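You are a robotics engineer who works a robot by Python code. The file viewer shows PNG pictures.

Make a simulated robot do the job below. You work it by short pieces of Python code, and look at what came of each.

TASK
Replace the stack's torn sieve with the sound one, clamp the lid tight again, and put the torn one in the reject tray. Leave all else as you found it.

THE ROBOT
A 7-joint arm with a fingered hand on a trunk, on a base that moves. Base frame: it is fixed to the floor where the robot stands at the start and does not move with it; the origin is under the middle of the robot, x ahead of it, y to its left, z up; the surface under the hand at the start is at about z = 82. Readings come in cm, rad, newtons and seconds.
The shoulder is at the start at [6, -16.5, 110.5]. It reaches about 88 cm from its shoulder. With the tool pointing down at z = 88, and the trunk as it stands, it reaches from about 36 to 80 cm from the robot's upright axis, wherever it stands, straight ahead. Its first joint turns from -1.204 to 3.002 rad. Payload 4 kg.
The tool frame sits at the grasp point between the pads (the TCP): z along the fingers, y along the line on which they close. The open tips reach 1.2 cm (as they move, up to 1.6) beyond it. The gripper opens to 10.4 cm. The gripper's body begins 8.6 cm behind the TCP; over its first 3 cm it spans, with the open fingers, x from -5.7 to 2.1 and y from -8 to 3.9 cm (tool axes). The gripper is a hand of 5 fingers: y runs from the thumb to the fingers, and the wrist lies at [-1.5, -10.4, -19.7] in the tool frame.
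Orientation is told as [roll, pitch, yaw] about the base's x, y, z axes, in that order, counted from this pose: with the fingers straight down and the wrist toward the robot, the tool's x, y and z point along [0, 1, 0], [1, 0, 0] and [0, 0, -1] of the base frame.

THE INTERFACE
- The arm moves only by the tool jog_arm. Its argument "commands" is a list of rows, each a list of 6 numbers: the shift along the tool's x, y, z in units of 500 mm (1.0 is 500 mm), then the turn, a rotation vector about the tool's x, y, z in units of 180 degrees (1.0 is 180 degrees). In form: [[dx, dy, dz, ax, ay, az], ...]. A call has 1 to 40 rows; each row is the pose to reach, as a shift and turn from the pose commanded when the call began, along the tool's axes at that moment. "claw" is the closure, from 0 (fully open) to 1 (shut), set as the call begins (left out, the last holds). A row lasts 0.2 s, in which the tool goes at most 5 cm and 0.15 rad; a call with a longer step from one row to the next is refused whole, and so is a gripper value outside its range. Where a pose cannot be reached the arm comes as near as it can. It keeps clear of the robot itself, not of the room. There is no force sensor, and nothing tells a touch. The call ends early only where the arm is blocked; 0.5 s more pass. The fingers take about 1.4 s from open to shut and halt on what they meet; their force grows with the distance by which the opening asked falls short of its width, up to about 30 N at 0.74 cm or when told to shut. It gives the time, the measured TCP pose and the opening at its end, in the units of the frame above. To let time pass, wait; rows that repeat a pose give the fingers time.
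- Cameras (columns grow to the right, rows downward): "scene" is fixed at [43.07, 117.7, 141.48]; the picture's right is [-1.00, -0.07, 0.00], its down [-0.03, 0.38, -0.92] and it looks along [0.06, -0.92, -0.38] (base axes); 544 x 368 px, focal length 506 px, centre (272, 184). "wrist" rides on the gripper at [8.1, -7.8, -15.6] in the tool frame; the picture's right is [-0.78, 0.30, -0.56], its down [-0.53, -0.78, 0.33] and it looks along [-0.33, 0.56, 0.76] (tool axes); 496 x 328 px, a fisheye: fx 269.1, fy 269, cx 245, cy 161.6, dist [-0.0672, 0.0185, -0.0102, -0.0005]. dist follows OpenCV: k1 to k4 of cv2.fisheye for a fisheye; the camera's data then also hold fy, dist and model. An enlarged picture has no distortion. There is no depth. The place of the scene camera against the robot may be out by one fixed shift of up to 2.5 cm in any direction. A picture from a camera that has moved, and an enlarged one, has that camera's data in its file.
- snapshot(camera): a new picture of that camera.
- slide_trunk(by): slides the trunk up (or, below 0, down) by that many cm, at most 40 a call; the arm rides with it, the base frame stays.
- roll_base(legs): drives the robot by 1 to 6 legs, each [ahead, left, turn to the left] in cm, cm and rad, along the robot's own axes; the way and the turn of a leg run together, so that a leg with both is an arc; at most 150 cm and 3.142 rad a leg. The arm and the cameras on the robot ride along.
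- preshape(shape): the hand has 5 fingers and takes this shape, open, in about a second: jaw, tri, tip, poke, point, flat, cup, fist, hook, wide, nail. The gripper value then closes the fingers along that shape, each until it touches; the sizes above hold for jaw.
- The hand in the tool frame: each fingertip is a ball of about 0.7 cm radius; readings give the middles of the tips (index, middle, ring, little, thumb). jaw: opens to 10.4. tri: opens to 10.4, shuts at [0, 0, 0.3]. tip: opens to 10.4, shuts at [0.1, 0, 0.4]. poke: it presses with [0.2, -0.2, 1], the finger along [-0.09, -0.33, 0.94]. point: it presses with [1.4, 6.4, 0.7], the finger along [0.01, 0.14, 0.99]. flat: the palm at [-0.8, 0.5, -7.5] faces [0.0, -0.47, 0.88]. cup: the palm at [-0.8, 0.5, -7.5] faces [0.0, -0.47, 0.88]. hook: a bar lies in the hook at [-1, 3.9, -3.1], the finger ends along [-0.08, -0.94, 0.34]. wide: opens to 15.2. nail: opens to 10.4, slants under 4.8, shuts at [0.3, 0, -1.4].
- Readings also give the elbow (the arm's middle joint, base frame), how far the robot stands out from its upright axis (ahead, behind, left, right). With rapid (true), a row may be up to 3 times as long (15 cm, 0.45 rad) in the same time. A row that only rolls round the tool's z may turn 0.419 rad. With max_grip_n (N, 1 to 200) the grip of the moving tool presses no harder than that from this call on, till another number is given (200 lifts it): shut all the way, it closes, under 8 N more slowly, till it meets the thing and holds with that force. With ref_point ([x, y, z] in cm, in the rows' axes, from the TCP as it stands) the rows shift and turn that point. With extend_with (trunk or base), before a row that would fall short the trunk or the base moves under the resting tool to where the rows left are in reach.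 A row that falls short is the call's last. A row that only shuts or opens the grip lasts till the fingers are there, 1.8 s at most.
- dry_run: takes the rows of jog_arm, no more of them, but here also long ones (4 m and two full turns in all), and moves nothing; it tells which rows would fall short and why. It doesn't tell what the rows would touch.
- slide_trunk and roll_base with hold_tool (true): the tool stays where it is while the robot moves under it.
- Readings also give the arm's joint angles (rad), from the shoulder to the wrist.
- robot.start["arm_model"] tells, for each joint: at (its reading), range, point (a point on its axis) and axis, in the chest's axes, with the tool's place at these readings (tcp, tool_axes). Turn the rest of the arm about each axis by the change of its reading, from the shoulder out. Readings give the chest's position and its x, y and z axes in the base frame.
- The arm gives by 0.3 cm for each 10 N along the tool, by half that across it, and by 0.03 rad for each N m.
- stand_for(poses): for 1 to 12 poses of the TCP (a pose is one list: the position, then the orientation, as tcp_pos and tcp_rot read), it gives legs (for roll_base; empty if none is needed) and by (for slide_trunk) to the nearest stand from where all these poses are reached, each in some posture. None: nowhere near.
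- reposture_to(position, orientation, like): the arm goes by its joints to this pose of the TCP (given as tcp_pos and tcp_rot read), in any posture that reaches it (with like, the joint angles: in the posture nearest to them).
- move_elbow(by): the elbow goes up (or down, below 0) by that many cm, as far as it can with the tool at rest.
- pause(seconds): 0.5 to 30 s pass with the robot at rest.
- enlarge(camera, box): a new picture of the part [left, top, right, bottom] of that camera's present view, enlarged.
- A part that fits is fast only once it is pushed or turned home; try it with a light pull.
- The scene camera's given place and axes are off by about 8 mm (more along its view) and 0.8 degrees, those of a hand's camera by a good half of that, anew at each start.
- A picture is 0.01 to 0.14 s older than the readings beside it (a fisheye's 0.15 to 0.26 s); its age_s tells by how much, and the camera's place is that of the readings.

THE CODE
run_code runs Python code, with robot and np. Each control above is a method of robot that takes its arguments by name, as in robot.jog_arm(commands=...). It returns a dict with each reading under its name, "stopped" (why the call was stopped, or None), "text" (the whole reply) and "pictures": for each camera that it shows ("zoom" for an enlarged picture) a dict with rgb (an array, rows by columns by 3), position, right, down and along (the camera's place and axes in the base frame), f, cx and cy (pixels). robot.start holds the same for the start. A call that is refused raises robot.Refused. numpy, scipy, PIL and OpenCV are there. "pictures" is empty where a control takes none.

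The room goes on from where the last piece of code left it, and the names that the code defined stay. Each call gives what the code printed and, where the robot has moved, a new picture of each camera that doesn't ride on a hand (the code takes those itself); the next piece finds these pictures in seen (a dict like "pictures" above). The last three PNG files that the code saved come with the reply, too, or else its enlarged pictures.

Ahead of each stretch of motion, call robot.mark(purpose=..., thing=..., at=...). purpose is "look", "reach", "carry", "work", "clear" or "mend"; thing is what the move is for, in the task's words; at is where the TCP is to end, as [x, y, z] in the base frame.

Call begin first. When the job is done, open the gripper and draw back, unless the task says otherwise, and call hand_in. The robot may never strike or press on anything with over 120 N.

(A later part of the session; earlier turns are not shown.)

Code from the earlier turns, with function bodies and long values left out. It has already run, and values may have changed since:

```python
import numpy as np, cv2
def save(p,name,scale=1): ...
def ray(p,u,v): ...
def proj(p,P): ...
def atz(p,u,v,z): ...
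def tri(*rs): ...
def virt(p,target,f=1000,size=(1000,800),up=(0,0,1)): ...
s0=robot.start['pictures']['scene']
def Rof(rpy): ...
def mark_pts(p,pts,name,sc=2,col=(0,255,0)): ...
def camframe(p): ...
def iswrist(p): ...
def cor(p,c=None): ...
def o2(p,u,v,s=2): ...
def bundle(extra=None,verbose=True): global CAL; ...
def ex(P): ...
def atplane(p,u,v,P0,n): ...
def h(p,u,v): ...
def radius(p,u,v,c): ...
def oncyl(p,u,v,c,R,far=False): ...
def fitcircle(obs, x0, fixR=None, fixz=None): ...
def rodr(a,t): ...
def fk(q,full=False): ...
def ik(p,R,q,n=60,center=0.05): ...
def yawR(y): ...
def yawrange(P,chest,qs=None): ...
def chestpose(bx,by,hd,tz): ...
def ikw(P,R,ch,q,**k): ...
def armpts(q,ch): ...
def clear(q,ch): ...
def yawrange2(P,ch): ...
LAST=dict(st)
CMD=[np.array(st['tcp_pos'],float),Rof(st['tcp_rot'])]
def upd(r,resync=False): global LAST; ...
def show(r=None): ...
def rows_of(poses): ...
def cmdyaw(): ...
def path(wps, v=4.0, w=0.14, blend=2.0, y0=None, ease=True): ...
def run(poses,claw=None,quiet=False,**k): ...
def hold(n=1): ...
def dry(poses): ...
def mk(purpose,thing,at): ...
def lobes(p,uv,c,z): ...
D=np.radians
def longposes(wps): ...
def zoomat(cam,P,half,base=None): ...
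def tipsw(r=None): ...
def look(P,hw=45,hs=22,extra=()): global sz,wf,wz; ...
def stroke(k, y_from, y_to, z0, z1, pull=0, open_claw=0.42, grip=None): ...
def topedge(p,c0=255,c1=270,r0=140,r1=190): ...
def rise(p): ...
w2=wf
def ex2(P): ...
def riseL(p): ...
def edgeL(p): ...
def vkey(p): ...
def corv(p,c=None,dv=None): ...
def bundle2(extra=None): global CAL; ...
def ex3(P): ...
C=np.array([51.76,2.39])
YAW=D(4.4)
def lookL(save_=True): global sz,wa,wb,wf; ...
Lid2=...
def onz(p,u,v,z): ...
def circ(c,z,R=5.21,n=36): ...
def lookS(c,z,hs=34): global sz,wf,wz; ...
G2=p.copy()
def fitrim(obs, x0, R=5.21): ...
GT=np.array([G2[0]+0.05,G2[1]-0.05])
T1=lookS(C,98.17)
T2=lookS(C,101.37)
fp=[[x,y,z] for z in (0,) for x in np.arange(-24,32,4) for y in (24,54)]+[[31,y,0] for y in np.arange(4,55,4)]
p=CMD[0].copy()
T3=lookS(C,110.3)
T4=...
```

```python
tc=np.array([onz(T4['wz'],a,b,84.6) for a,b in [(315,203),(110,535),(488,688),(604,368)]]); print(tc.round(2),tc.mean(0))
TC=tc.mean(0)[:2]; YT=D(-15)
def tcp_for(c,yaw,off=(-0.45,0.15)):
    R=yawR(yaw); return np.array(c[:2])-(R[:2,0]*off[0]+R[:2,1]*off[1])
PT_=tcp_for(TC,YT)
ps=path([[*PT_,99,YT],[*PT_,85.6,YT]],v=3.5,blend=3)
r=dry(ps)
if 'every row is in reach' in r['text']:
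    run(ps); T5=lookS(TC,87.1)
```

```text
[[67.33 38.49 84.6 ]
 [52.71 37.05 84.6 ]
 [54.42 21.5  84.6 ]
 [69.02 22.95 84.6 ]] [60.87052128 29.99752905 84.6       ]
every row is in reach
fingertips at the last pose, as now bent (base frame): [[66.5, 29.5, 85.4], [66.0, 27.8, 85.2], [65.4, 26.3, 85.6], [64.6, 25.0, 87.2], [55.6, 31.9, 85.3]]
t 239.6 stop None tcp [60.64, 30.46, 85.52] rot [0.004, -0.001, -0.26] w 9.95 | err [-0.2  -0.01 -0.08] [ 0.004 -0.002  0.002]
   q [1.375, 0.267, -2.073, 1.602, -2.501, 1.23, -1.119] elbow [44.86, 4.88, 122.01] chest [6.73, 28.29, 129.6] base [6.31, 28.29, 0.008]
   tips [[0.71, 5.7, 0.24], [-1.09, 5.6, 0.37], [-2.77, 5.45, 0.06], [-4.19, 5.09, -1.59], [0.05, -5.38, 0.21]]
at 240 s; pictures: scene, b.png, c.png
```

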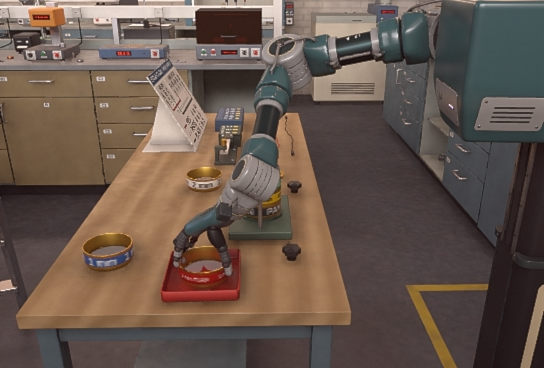

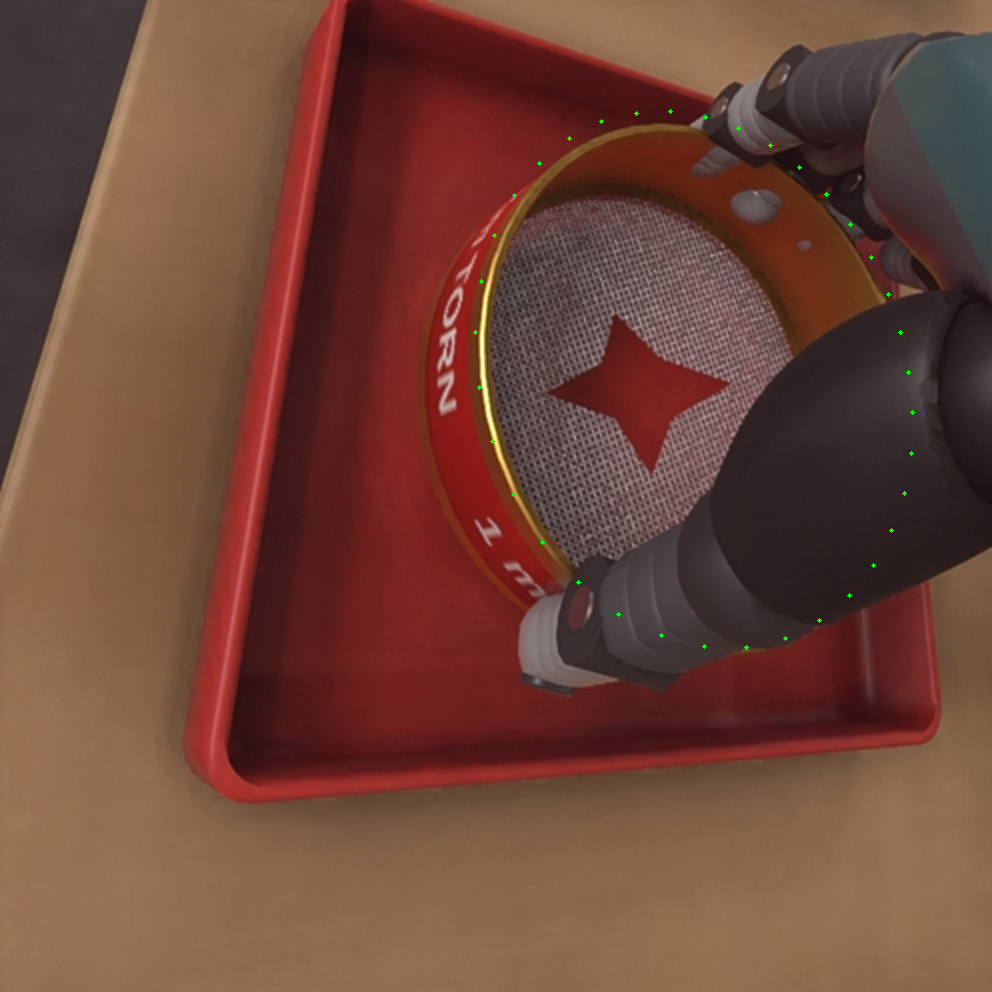

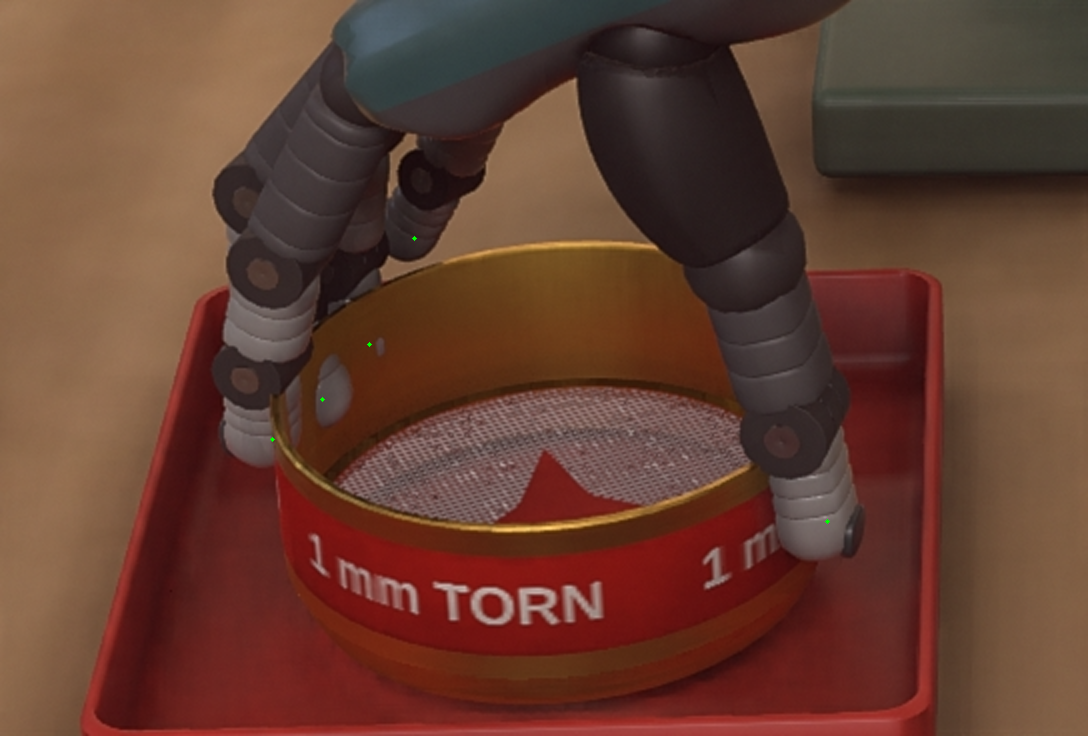

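```python
run(path([[*PT_,84.9,YT]],v=0.4,ease=False))
mk('clear','torn sieve',[*PT_,92])
run(hold(1),claw=0.09)
SS=np.array([83.2,23.45]); PSS=tcp_for(SS,YT)
mk('reach','sound sieve',[*PSS,84.3])
ps=path([[*PT_,92,YT],[*PSS,100.5,YT]],v=4,blend=2.0)
r=dry(ps)
if 'every row is in reach' in r['text']:
    run(ps,claw=0.07)
    U0=lookS(SS,86.05); y18=zoomat('scene',[*TC,85],40); save(y18,'a.png',2)
```

```text
t 240.2 stop None tcp [60.7, 30.41, 85.17] rot [0.006, -0.007, -0.26] w 9.3 | err [-0.14 -0.06  0.27] [ 0.004 -0.008  0.002]
   q [1.365, 0.264, -2.077, 1.59, -2.513, 1.225, -1.115] elbow [45.04, 4.74, 121.88] chest [6.64, 28.35, 129.51] base [6.31, 28.29, 0.008]
   tips [[0.71, 5.7, 0.24], [-1.21, 5.62, 0.42], [-2.77, 5.45, 0.06], [-4.19, 5.09, -1.59], [0.05, -5.38, 0.21]]
t 241.7 stop None tcp [60.74, 30.5, 84.76] rot [0.004, 0.0, -0.26] w 13.9 | err [-0.1   0.03 -0.14] [ 0.004 -0.001  0.002]
   q [1.363, 0.262, -2.077, 1.585, -2.506, 1.22, -1.121] elbow [44.68, 4.86, 121.6] chest [6.63, 28.29, 129.57] base [6.31, 28.29, 0.008]
   tips [[0.57, 7.63, -0.92], [-1.15, 7.65, -0.61], [-2.65, 7.56, -1.04], [-4.24, 7.0, -2.89], [0.11, -7.65, -0.96]]
every row is in reach
fingertips at the last pose, as now bent (base frame): [[90.6, 22.5, 101.4], [90.2, 20.8, 101.2], [89.8, 19.3, 101.6], [88.7, 17.9, 103.4], [75.6, 25.8, 101.4]]
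t 244.2 stop None tcp [83.12, 23.94, 100.44] rot [0.004, 0.001, -0.258] w 14.06 | err [-0.05  0.02 -0.06] [ 0.004 -0.     0.004]
   q [1.539, 0.176, -1.874, 0.831, -1.988, 0.976, -1.981] elbow [46.13, 8.01, 128.05] chest [6.82, 28.26, 129.62] base [6.31, 28.29, 0.008]
   tips [[0.63, 7.66, -1.05], [-1.13, 7.79, -0.76], [-2.71, 7.78, -1.28], [-4.47, 7.45, -3.31], [-0.02, -7.9, -1.01]]
at 244 s; pictures: scene, b.png, c.png, a.png
```

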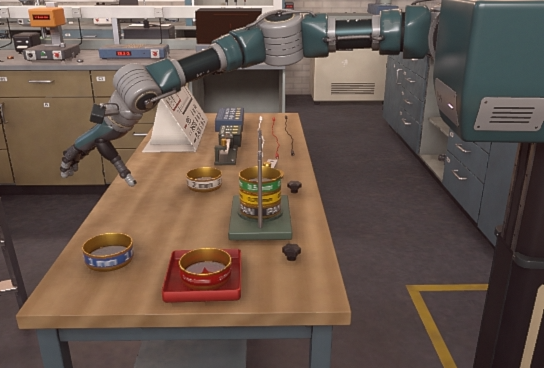

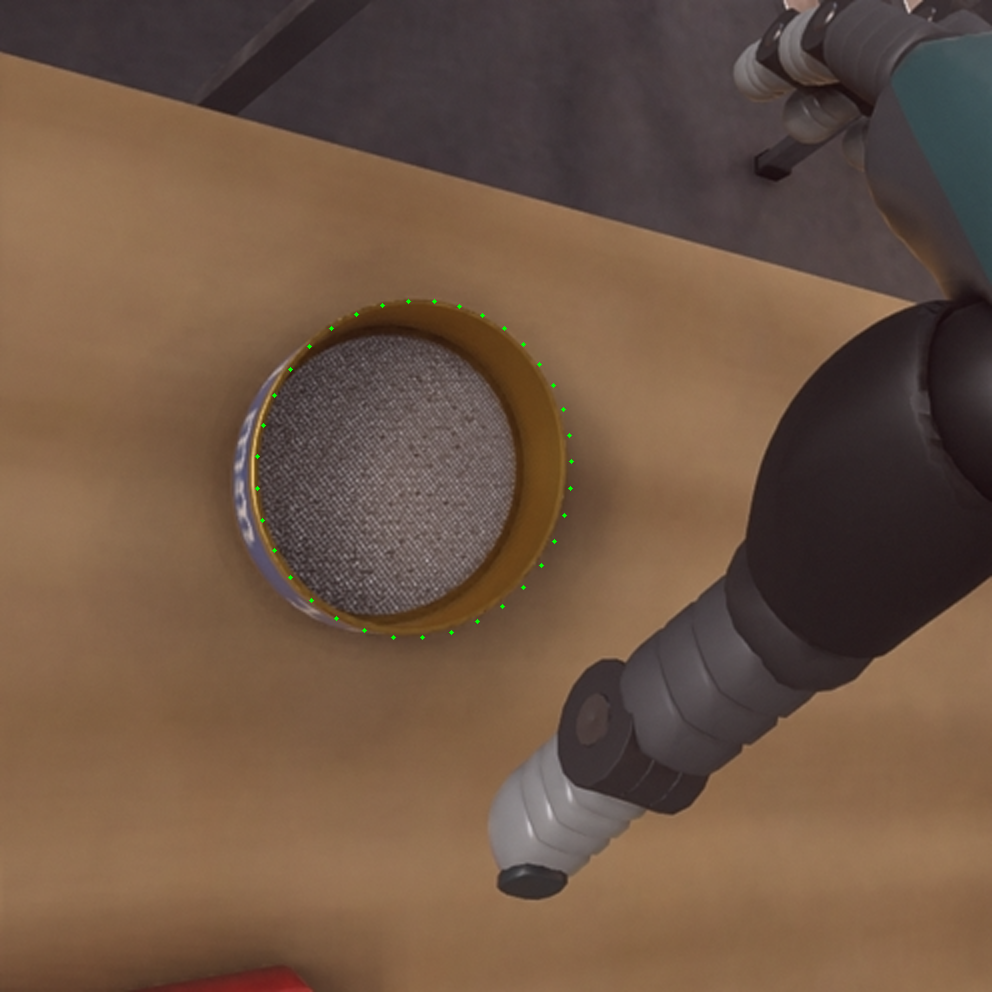

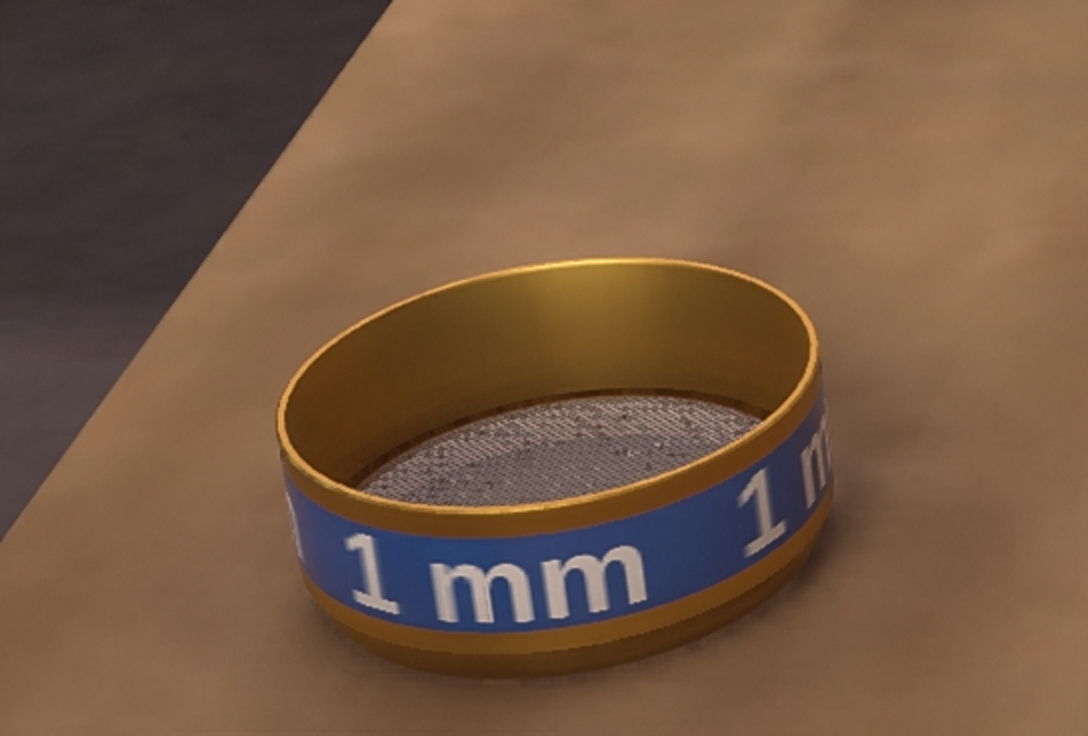

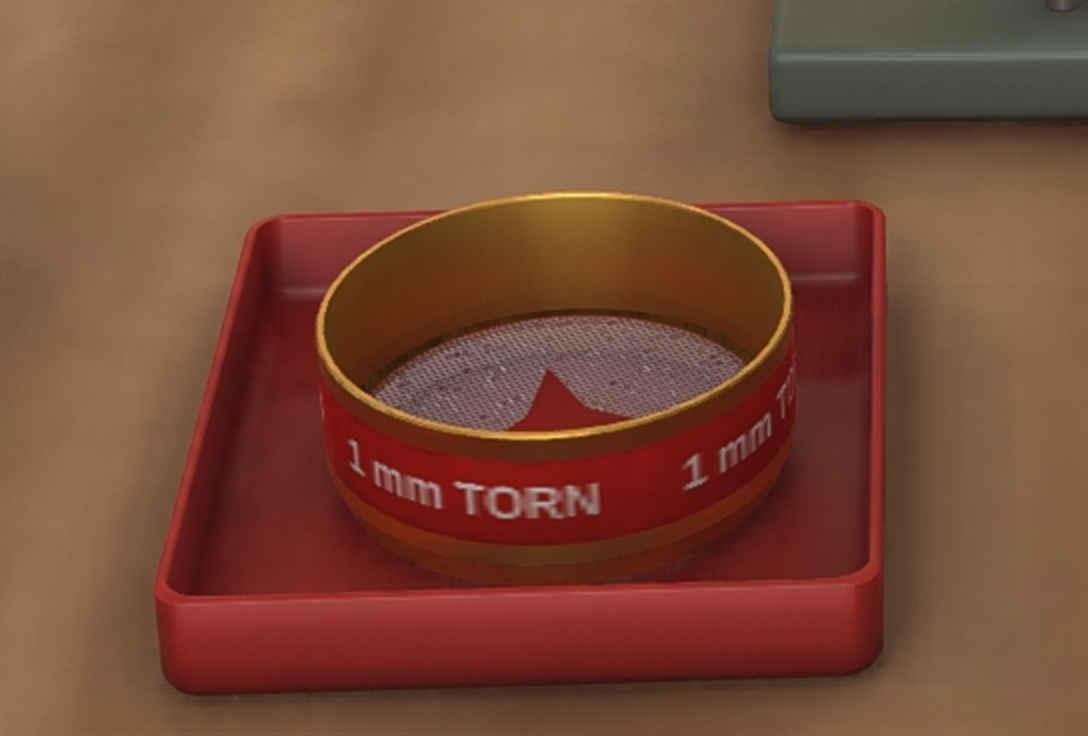

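```python
c0=CMD[0].copy()
r=upd(robot.slide_trunk(by=-9)); CMD[0]=c0-[0,0,9]; show()
SS=np.array([83.27,23.58]); PSS=tcp_for(SS,YT)
ps=path([[*PSS,84.2,YT]],v=2.5); dry(ps)
q=np.array(LAST['joint angles']); ch=(np.array(LAST['chest position']),np.array(LAST['chest axes']).T)
qq,e=ikw([*PSS,84.2],yawR(YT),ch,q,n=40,center=0); print(qq,e,armpts(qq,ch).round(1),clear(qq,ch))
```

```text
t 246.0 stop None tcp [83.16, 23.86, 91.61] rot [0.004, 0.0, -0.26] w 14.06 | err [-0.01 -0.06  0.11] [ 0.004 -0.001  0.002]
   q [1.55, 0.173, -1.894, 0.834, -1.974, 0.97, -1.974] elbow [46.25, 8.27, 119.06] chest [6.73, 28.18, 120.47] base [6.31, 28.29, 0.008]
   tips [[0.63, 7.66, -1.05], [-1.13, 7.79, -0.76], [-2.71, 7.78, -1.28], [-4.47, 7.45, -3.31], [-0.02, -7.9, -1.01]]
every row is in reach
fingertips at the last pose, as now bent (base frame): [[90.7, 22.6, 85.2], [90.4, 20.9, 85.0], [89.9, 19.4, 85.4], [89.1, 17.7, 87.5], [75.5, 26.0, 85.1]]
[ 1.4131137   0.09538856 -1.91678375  0.65605095 -2.00050094  0.85494349 -1.99030943] 2.6834158718187422e-14 [[ 12.6  19.1 120.5]
 [ 12.6  12.1 120.5]
 [ 22.7  11.2 118.9]
 [ 46.1  10.9 114.4]
 [ 55.4  14.4 111.3]
 [ 72.8  25.3 103.9]
 [ 76.   24.5  99.5]] 7.9
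at 246 s; pictures: scene
```

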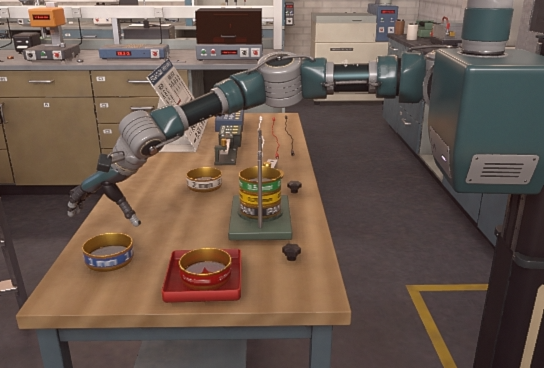

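```python
run(ps,claw=0.08)
run(hold(1),claw=1.0,max_grip_n=11)
U1=lookS(SS,86.05); save(U1['wz'],'a.png',2)
mk('carry','sound sieve',[G2[0],G2[1],96.35])
p=CMD[0].copy()
run([(p+[0,0,dz],CMD[1].copy()) for dz in (0.3,1.0,2.2,3.3,4.0)])
U2=lookS(SS,90.05)
```

```text
t 247.9 stop None tcp [83.16, 24.18, 84.2] rot [0.004, 0.0, -0.258] w 14.24 | err [-0.08  0.13  0.  ] [ 0.004 -0.001  0.004]
   q [1.419, 0.101, -1.92, 0.682, -2.012, 0.859, -1.97] elbow [45.69, 10.68, 114.59] chest [6.73, 28.19, 120.48] base [6.31, 28.29, 0.008]
   tips [[0.65, 7.6, -0.96], [-1.12, 7.72, -0.7], [-2.71, 7.78, -1.28], [-4.47, 7.45, -3.31], [-0.01, -7.72, -1.01]]
t 250.3 stop None tcp [83.08, 24.11, 84.29] rot [0.004, 0.0, -0.258] w 9.81 | err [-0.16  0.06  0.09] [ 0.004 -0.001  0.004]
   q [1.421, 0.105, -1.92, 0.684, -2.011, 0.86, -1.972] elbow [45.63, 10.71, 114.64] chest [6.7, 28.2, 120.48] base [6.31, 28.29, 0.008]
   tips [[0.61, 6.14, 0.08], [-1.05, 5.72, 0.46], [-2.76, 5.45, 0.17], [-4.29, 5.38, -1.8], [0.04, -5.8, 0.08]]
t 251.8 stop None tcp [83.13, 24.06, 88.27] rot [0.004, 0.001, -0.26] w 9.93 | err [-0.11  0.01  0.07] [ 0.004 -0.     0.002]
   q [1.494, 0.148, -1.908, 0.784, -1.997, 0.923, -1.962] elbow [46.26, 8.96, 117.14] chest [6.77, 28.18, 120.48] base [6.31, 28.29, 0.008]
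   tips [[0.56, 6.08, 0.14], [-1.05, 5.72, 0.46], [-2.77, 5.5, 0.09], [-4.29, 5.38, -1.8], [-0.19, -5.98, 0.16]]
at 252 s; pictures: scene, a.png, b.png, c.png
```

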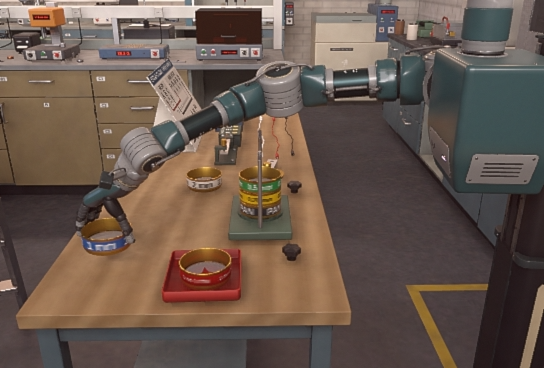

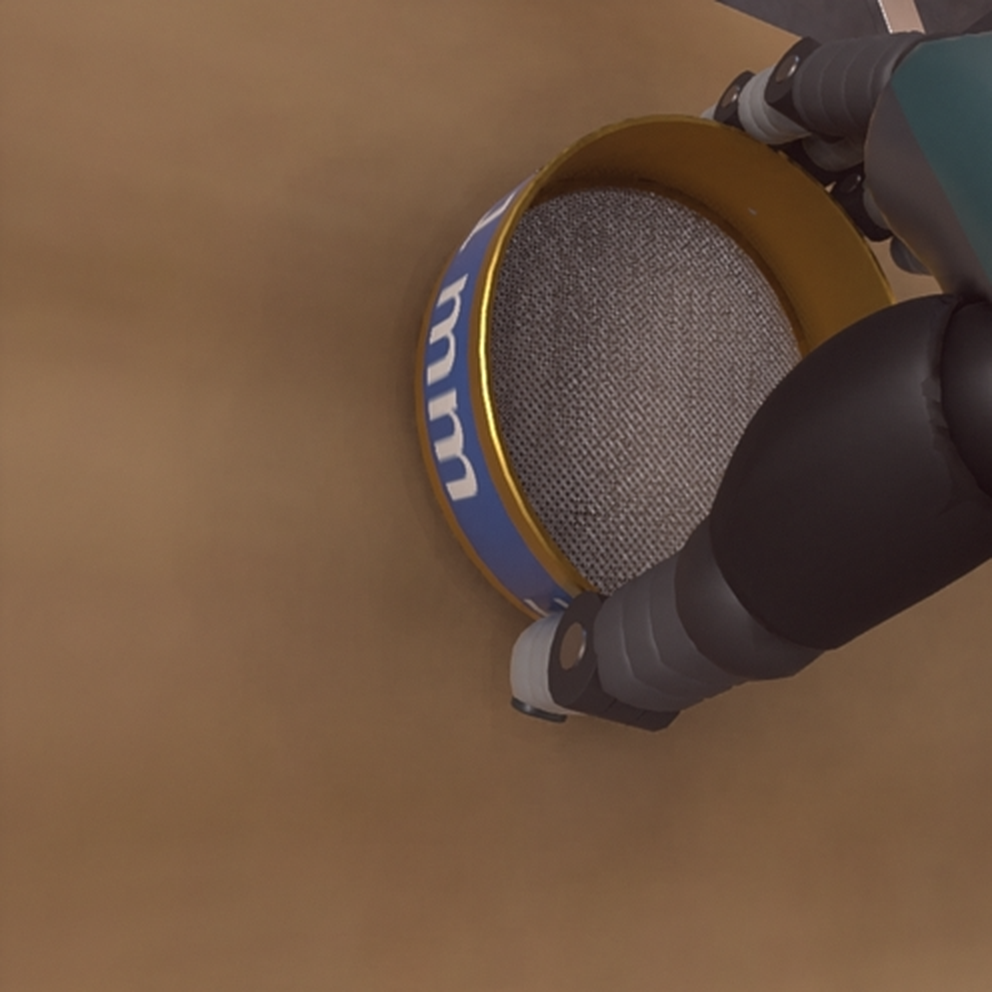

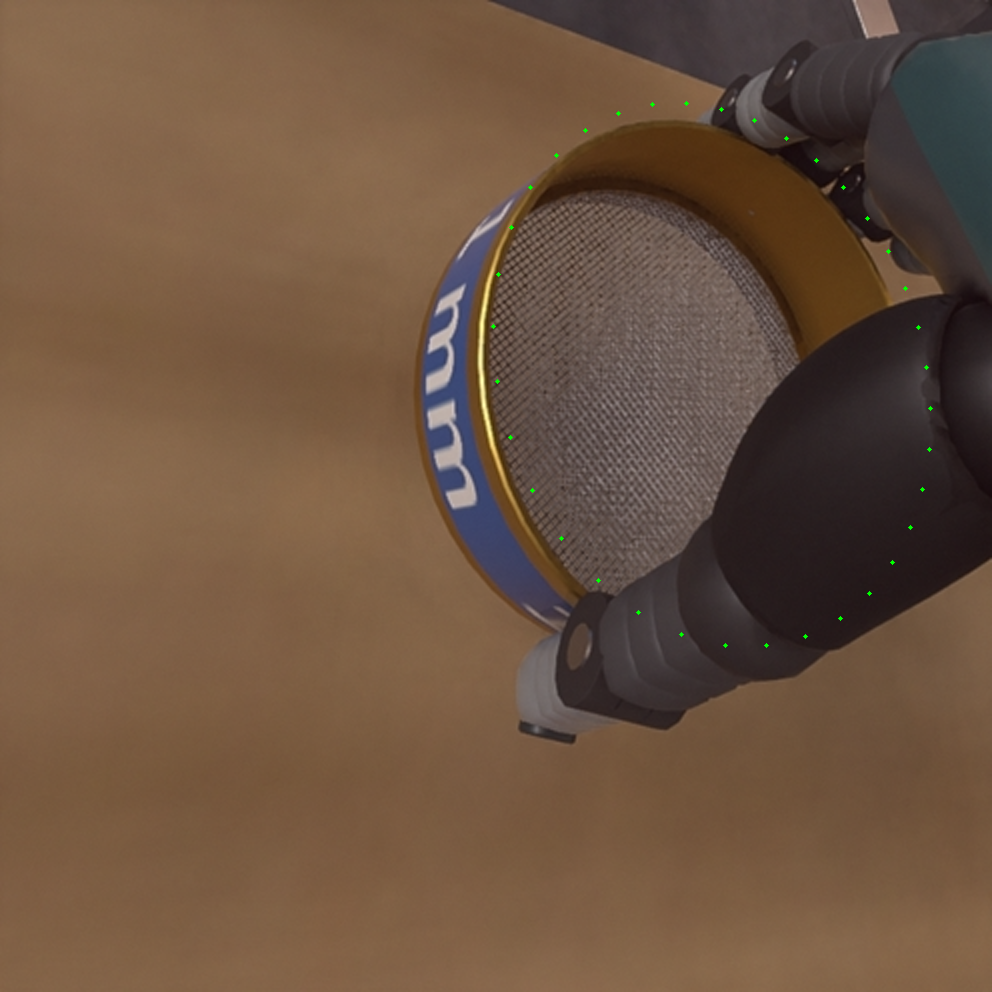

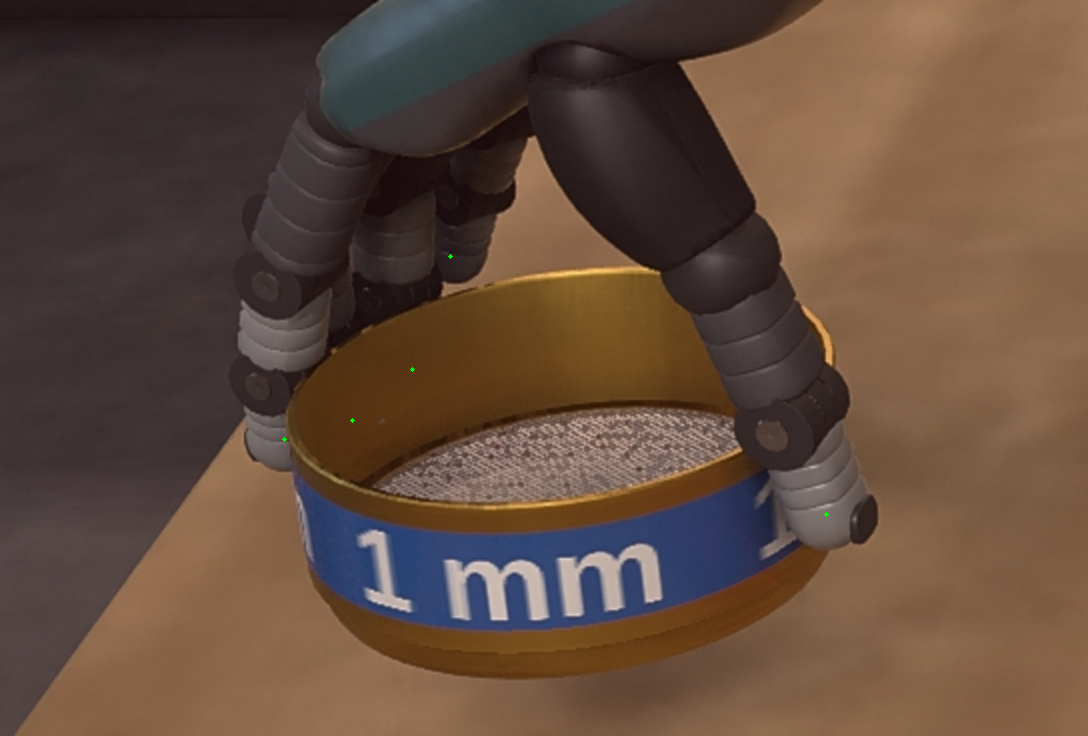

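```python
c0=CMD[0].copy()
r=upd(robot.slide_trunk(by=9)); CMD[0]=c0+[0,0,9]; show()
U3=lookS(SS,99.05)
```

```text
t 253.5 stop None tcp [83.01, 24.1, 97.07] rot [0.004, 0.001, -0.26] w 9.92 | err [-0.23  0.05 -0.13] [ 0.004 -0.     0.002]
   q [1.494, 0.15, -1.908, 0.789, -1.998, 0.927, -1.958] elbow [46.04, 9.03, 126.14] chest [6.89, 28.22, 129.38] base [6.31, 28.29, 0.008]
   tips [[0.62, 6.07, 0.08], [-1.05, 5.72, 0.46], [-2.76, 5.5, 0.0], [-4.29, 5.38, -1.8], [0.01, -5.85, 0.16]]
at 253 s; pictures: scene, b.png, c.png
```

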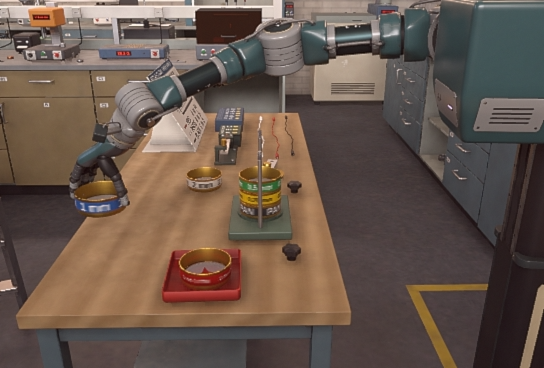

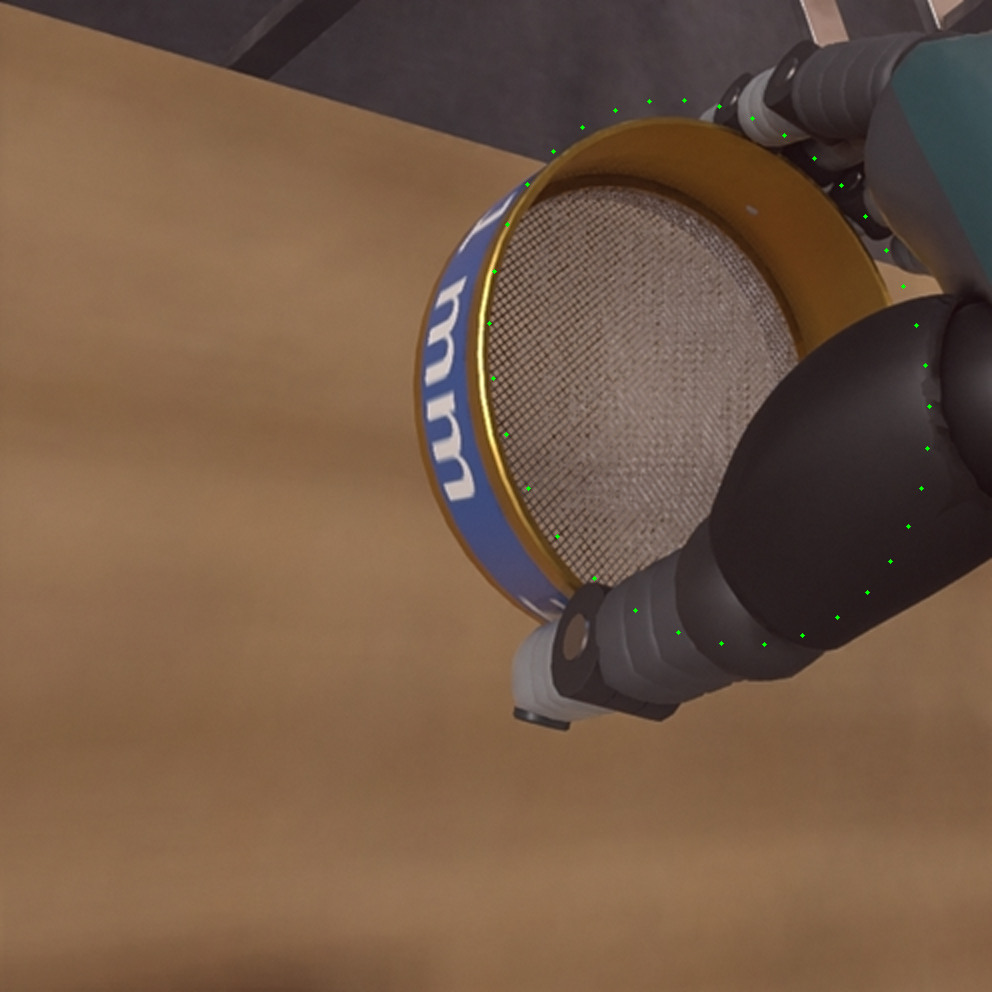

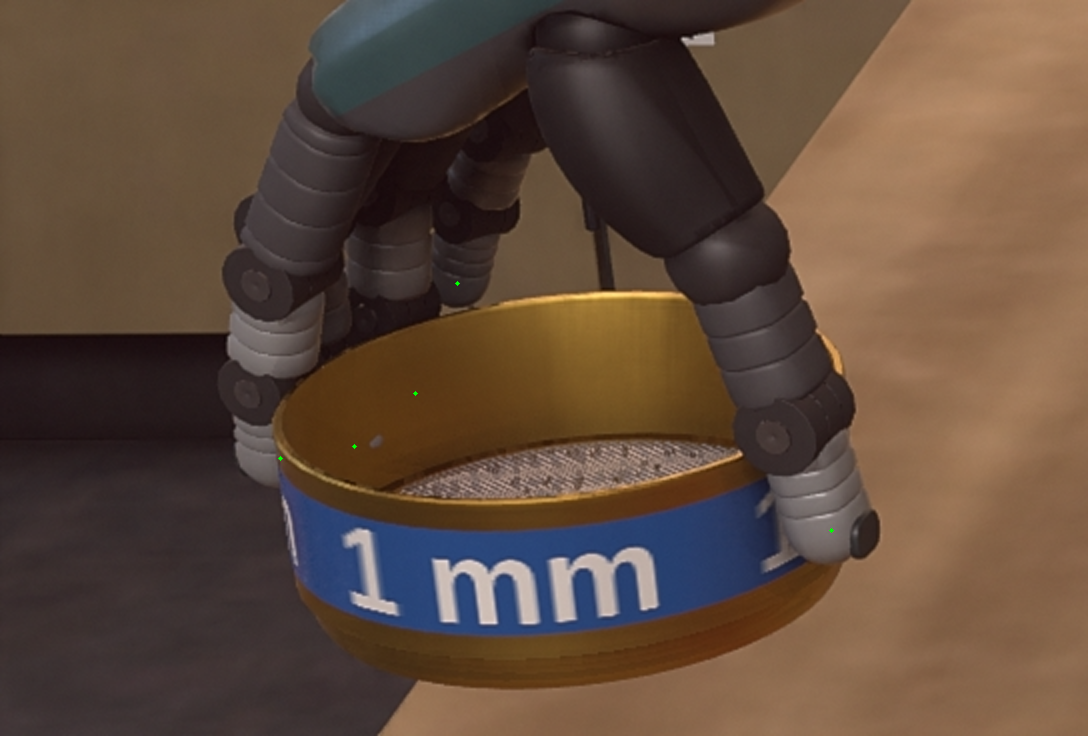

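```python
r=upd(robot.roll_base(legs=[[-6.2,-28.0,-0.008]]),True); show()
PSK=tcp_for(C,YAW,off=(-0.5,0.0))
nx=np.array([np.cos(YAW),np.sin(YAW)])
if LAST['grip_width']>9 and not r['stopped']:
    ps=path([[*(PSK+14*nx),102,YAW],[*PSK,102,YAW],[*PSK,99.0,YAW]],v=3.2,blend=1.5)
    r=dry(ps)
    if 'every row is in reach' in r['text']:
        run(ps); U4=lookS(C,94.97)
```

```text
t 256.4 stop None tcp [77.17, -3.94, 97.14] rot [0.004, 0.0, -0.262] w 9.92 | err [0. 0. 0.] [0. 0. 0.]
   q [1.494, 0.15, -1.906, 0.787, -1.998, 0.925, -1.96] elbow [39.95, -18.98, 126.04] chest [0.86, 0.27, 129.34] base [0.32, 0.7, 0.002]
   tips [[0.62, 6.07, 0.08], [-1.12, 5.86, 0.39], [-2.88, 5.43, 0.05], [-4.29, 5.38, -1.8], [-0.05, -5.67, 0.25]]
every row is in reach
fingertips at the last pose, as now bent (base frame): [[57.7, 3.8, 98.9], [57.7, 2.1, 98.6], [57.4, 0.4, 99.0], [57.4, -1.1, 100.8], [46.0, 2.3, 98.8]]
t 259.9 stop None tcp [51.81, 2.61, 99.07] rot [-0.001, -0.002, 0.075] w 10.0 | err [ 0.09 -0.28  0.07] [-0.001 -0.002 -0.002]
   q [1.634, 0.452, -1.976, 1.969, -2.367, 1.21, -1.431] elbow [37.98, -29.27, 130.58] chest [0.67, 0.22, 129.45] base [0.31, 0.69, 0.002]
   tips [[0.55, 5.97, 0.1], [-1.18, 5.71, 0.55], [-2.69, 5.35, -0.02], [-4.29, 5.38, -1.8], [-0.16, -6.02, -0.03]]
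at 260 s; pictures: scene, b.png, c.png
```

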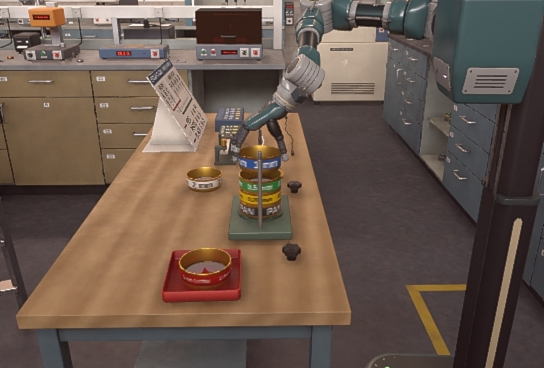

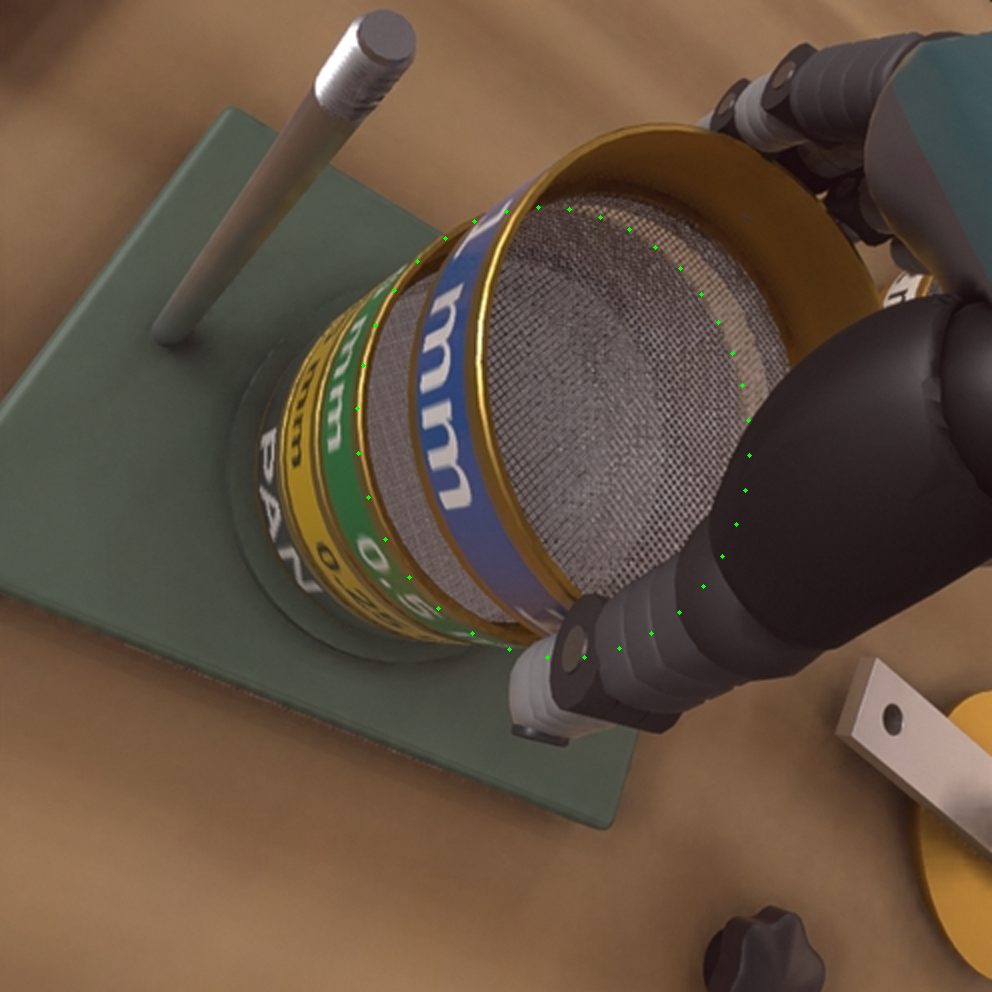

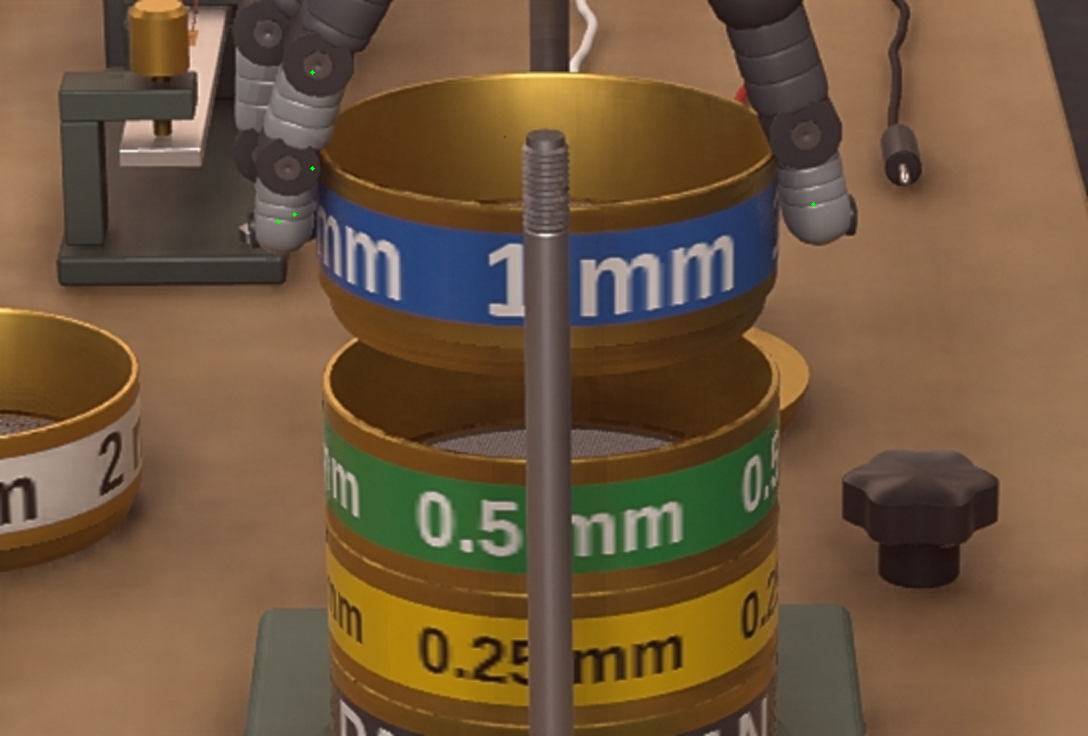

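```python
held=[(U4['wz'],a,b) for a,b in [(660,123),(600,135),(550,168),(510,220),(484,290),(475,360),(482,430),(503,495),(535,552),(565,592),(850,245),(880,300)]]+[(U4['sz'],a,b) for a,b in [(360,105),(440,80),(550,72),(660,82),(735,108),(360,176),(440,201),(500,208),(600,207),(680,195),(750,168)]]
low=[(U4['wz'],a,b) for a,b in [(445,238),(415,265),(390,298),(370,345),(359,400),(360,455),(370,505),(388,548),(412,587),(445,620),(480,640)]]+[(U4['sz'],a,b) for a,b in [(324,385),(780,385),(345,348),(765,350),(360,425),(440,455),(500,463),(600,463),(680,449),(750,420)]]
a,e=fitrim(held,[*C,100.7]); b,e2=fitrim(low,[*C,95]); print(a,e,b,e2,a-b)
```

```text
[ 51.779   2.221 100.582   0.     -0.036] 0.18 [51.72   2.34  94.875  0.001 -0.   ] 0.06 [ 0.059 -0.119  5.707 -0.001 -0.036]
at 260 s; pictures: none, as the robot has not moved
```

```python
p=CMD[0].copy()
run([(p+[-0.05,0.06,-dz],CMD[1].copy()) for dz in (0.7,1.4,1.9,2.3,2.55,2.7)])
U5=lookS(C,98.17)
```

```text
t 261.6 stop None tcp [51.74, 2.86, 96.56] rot [0.0, -0.004, 0.075] w 10.21 | err [ 0.07 -0.09  0.26] [ 0.    -0.004 -0.002]
   q [1.585, 0.436, -1.997, 1.937, -2.423, 1.19, -1.408] elbow [38.14, -28.33, 128.93] chest [0.62, 0.17, 129.44] base [0.31, 0.69, 0.002]
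   tips [[0.71, 6.06, 0.26], [-1.17, 5.28, 0.4], [-2.87, 5.32, 0.08], [-4.19, 4.93, -1.54], [0.06, -5.96, 0.19]]
at 262 s; pictures: scene, b.png, c.png
```

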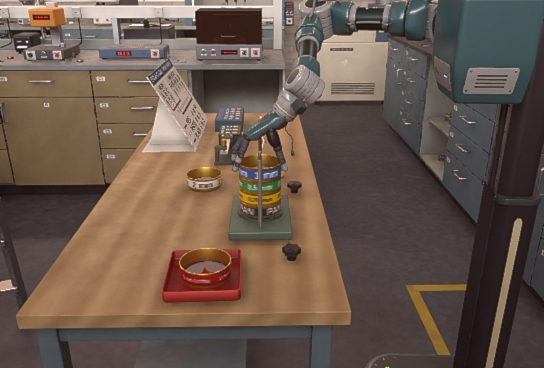

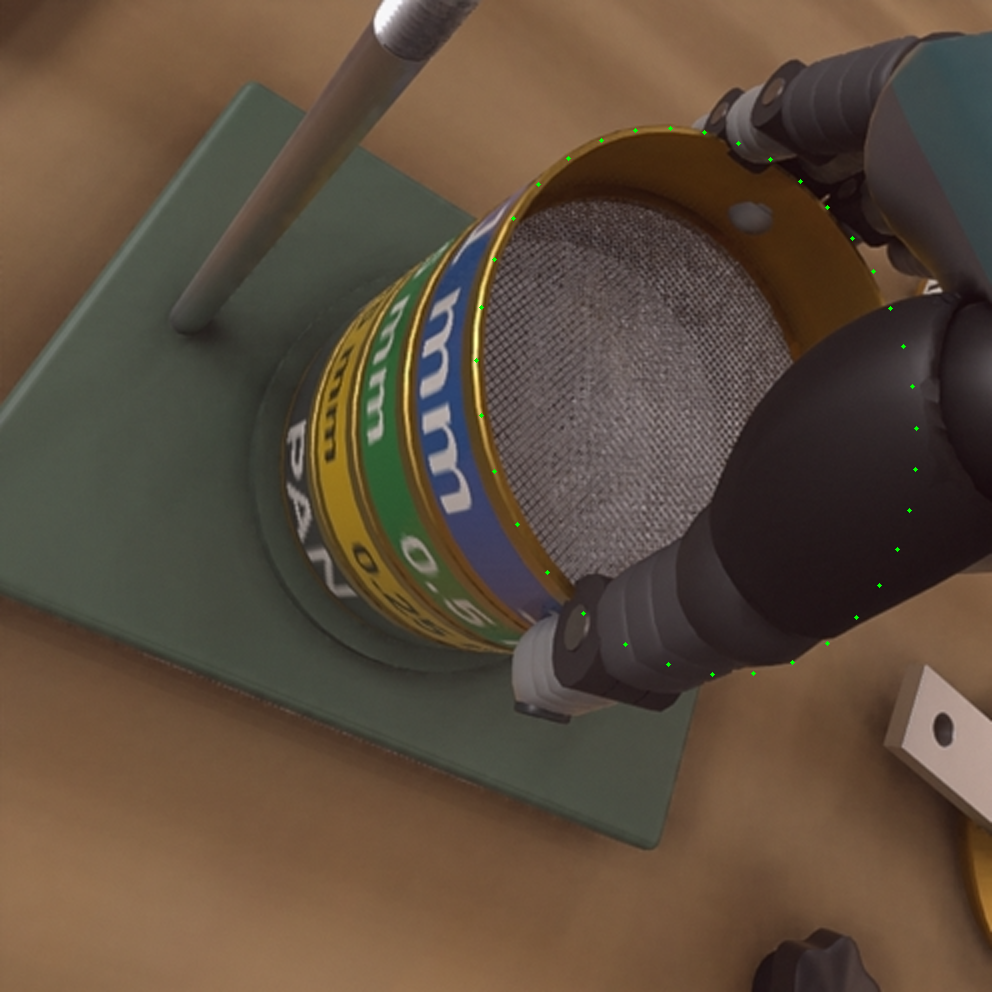

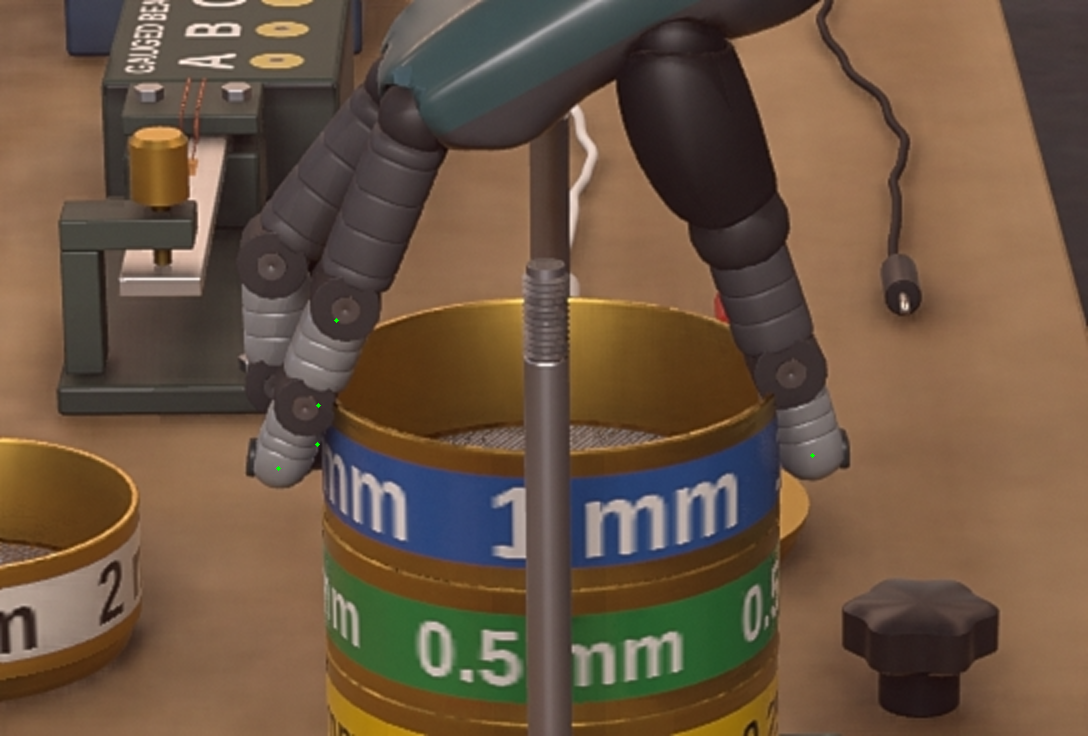

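```python
p=CMD[0].copy()
mk('clear','sound sieve',[p[0],p[1],107])
run(hold(1),claw=0.07,quiet=True)
S2C=np.array([70.1,-19.5]); P2=tcp_for(S2C,YAW,off=(-0.5,0.1))
mk('reach','2 mm sieve',[*P2,84.2])
ps=path([[p[0],p[1],107,YAW],[65,-8,106.5,YAW],[*P2,99,YAW],[*P2,91,YAW]],v=4.2,blend=2.0)
run(ps)
V0=lookS(S2C,86.05); y19=zoomat('scene',[*C,96],34); save(y19,'a.png',2)
```

```text
t 266.4 stop None tcp [70.0, -18.93, 90.86] rot [-0.001, -0.002, 0.075] w 14.24 | err [ 0.04  0.08 -0.14] [-0.001 -0.002 -0.002]
   q [1.461, 0.642, -1.993, 1.222, -2.056, 0.572, -2.231] elbow [34.38, -34.63, 125.5] chest [0.71, 0.19, 129.64] base [0.31, 0.69, 0.002]
   tips [[0.73, 7.7, -1.01], [-1.16, 7.64, -0.84], [-2.75, 7.8, -1.22], [-4.35, 7.4, -3.32], [-0.05, -7.95, -0.97]]
at 266 s; pictures: scene, b.png, c.png, a.png
```

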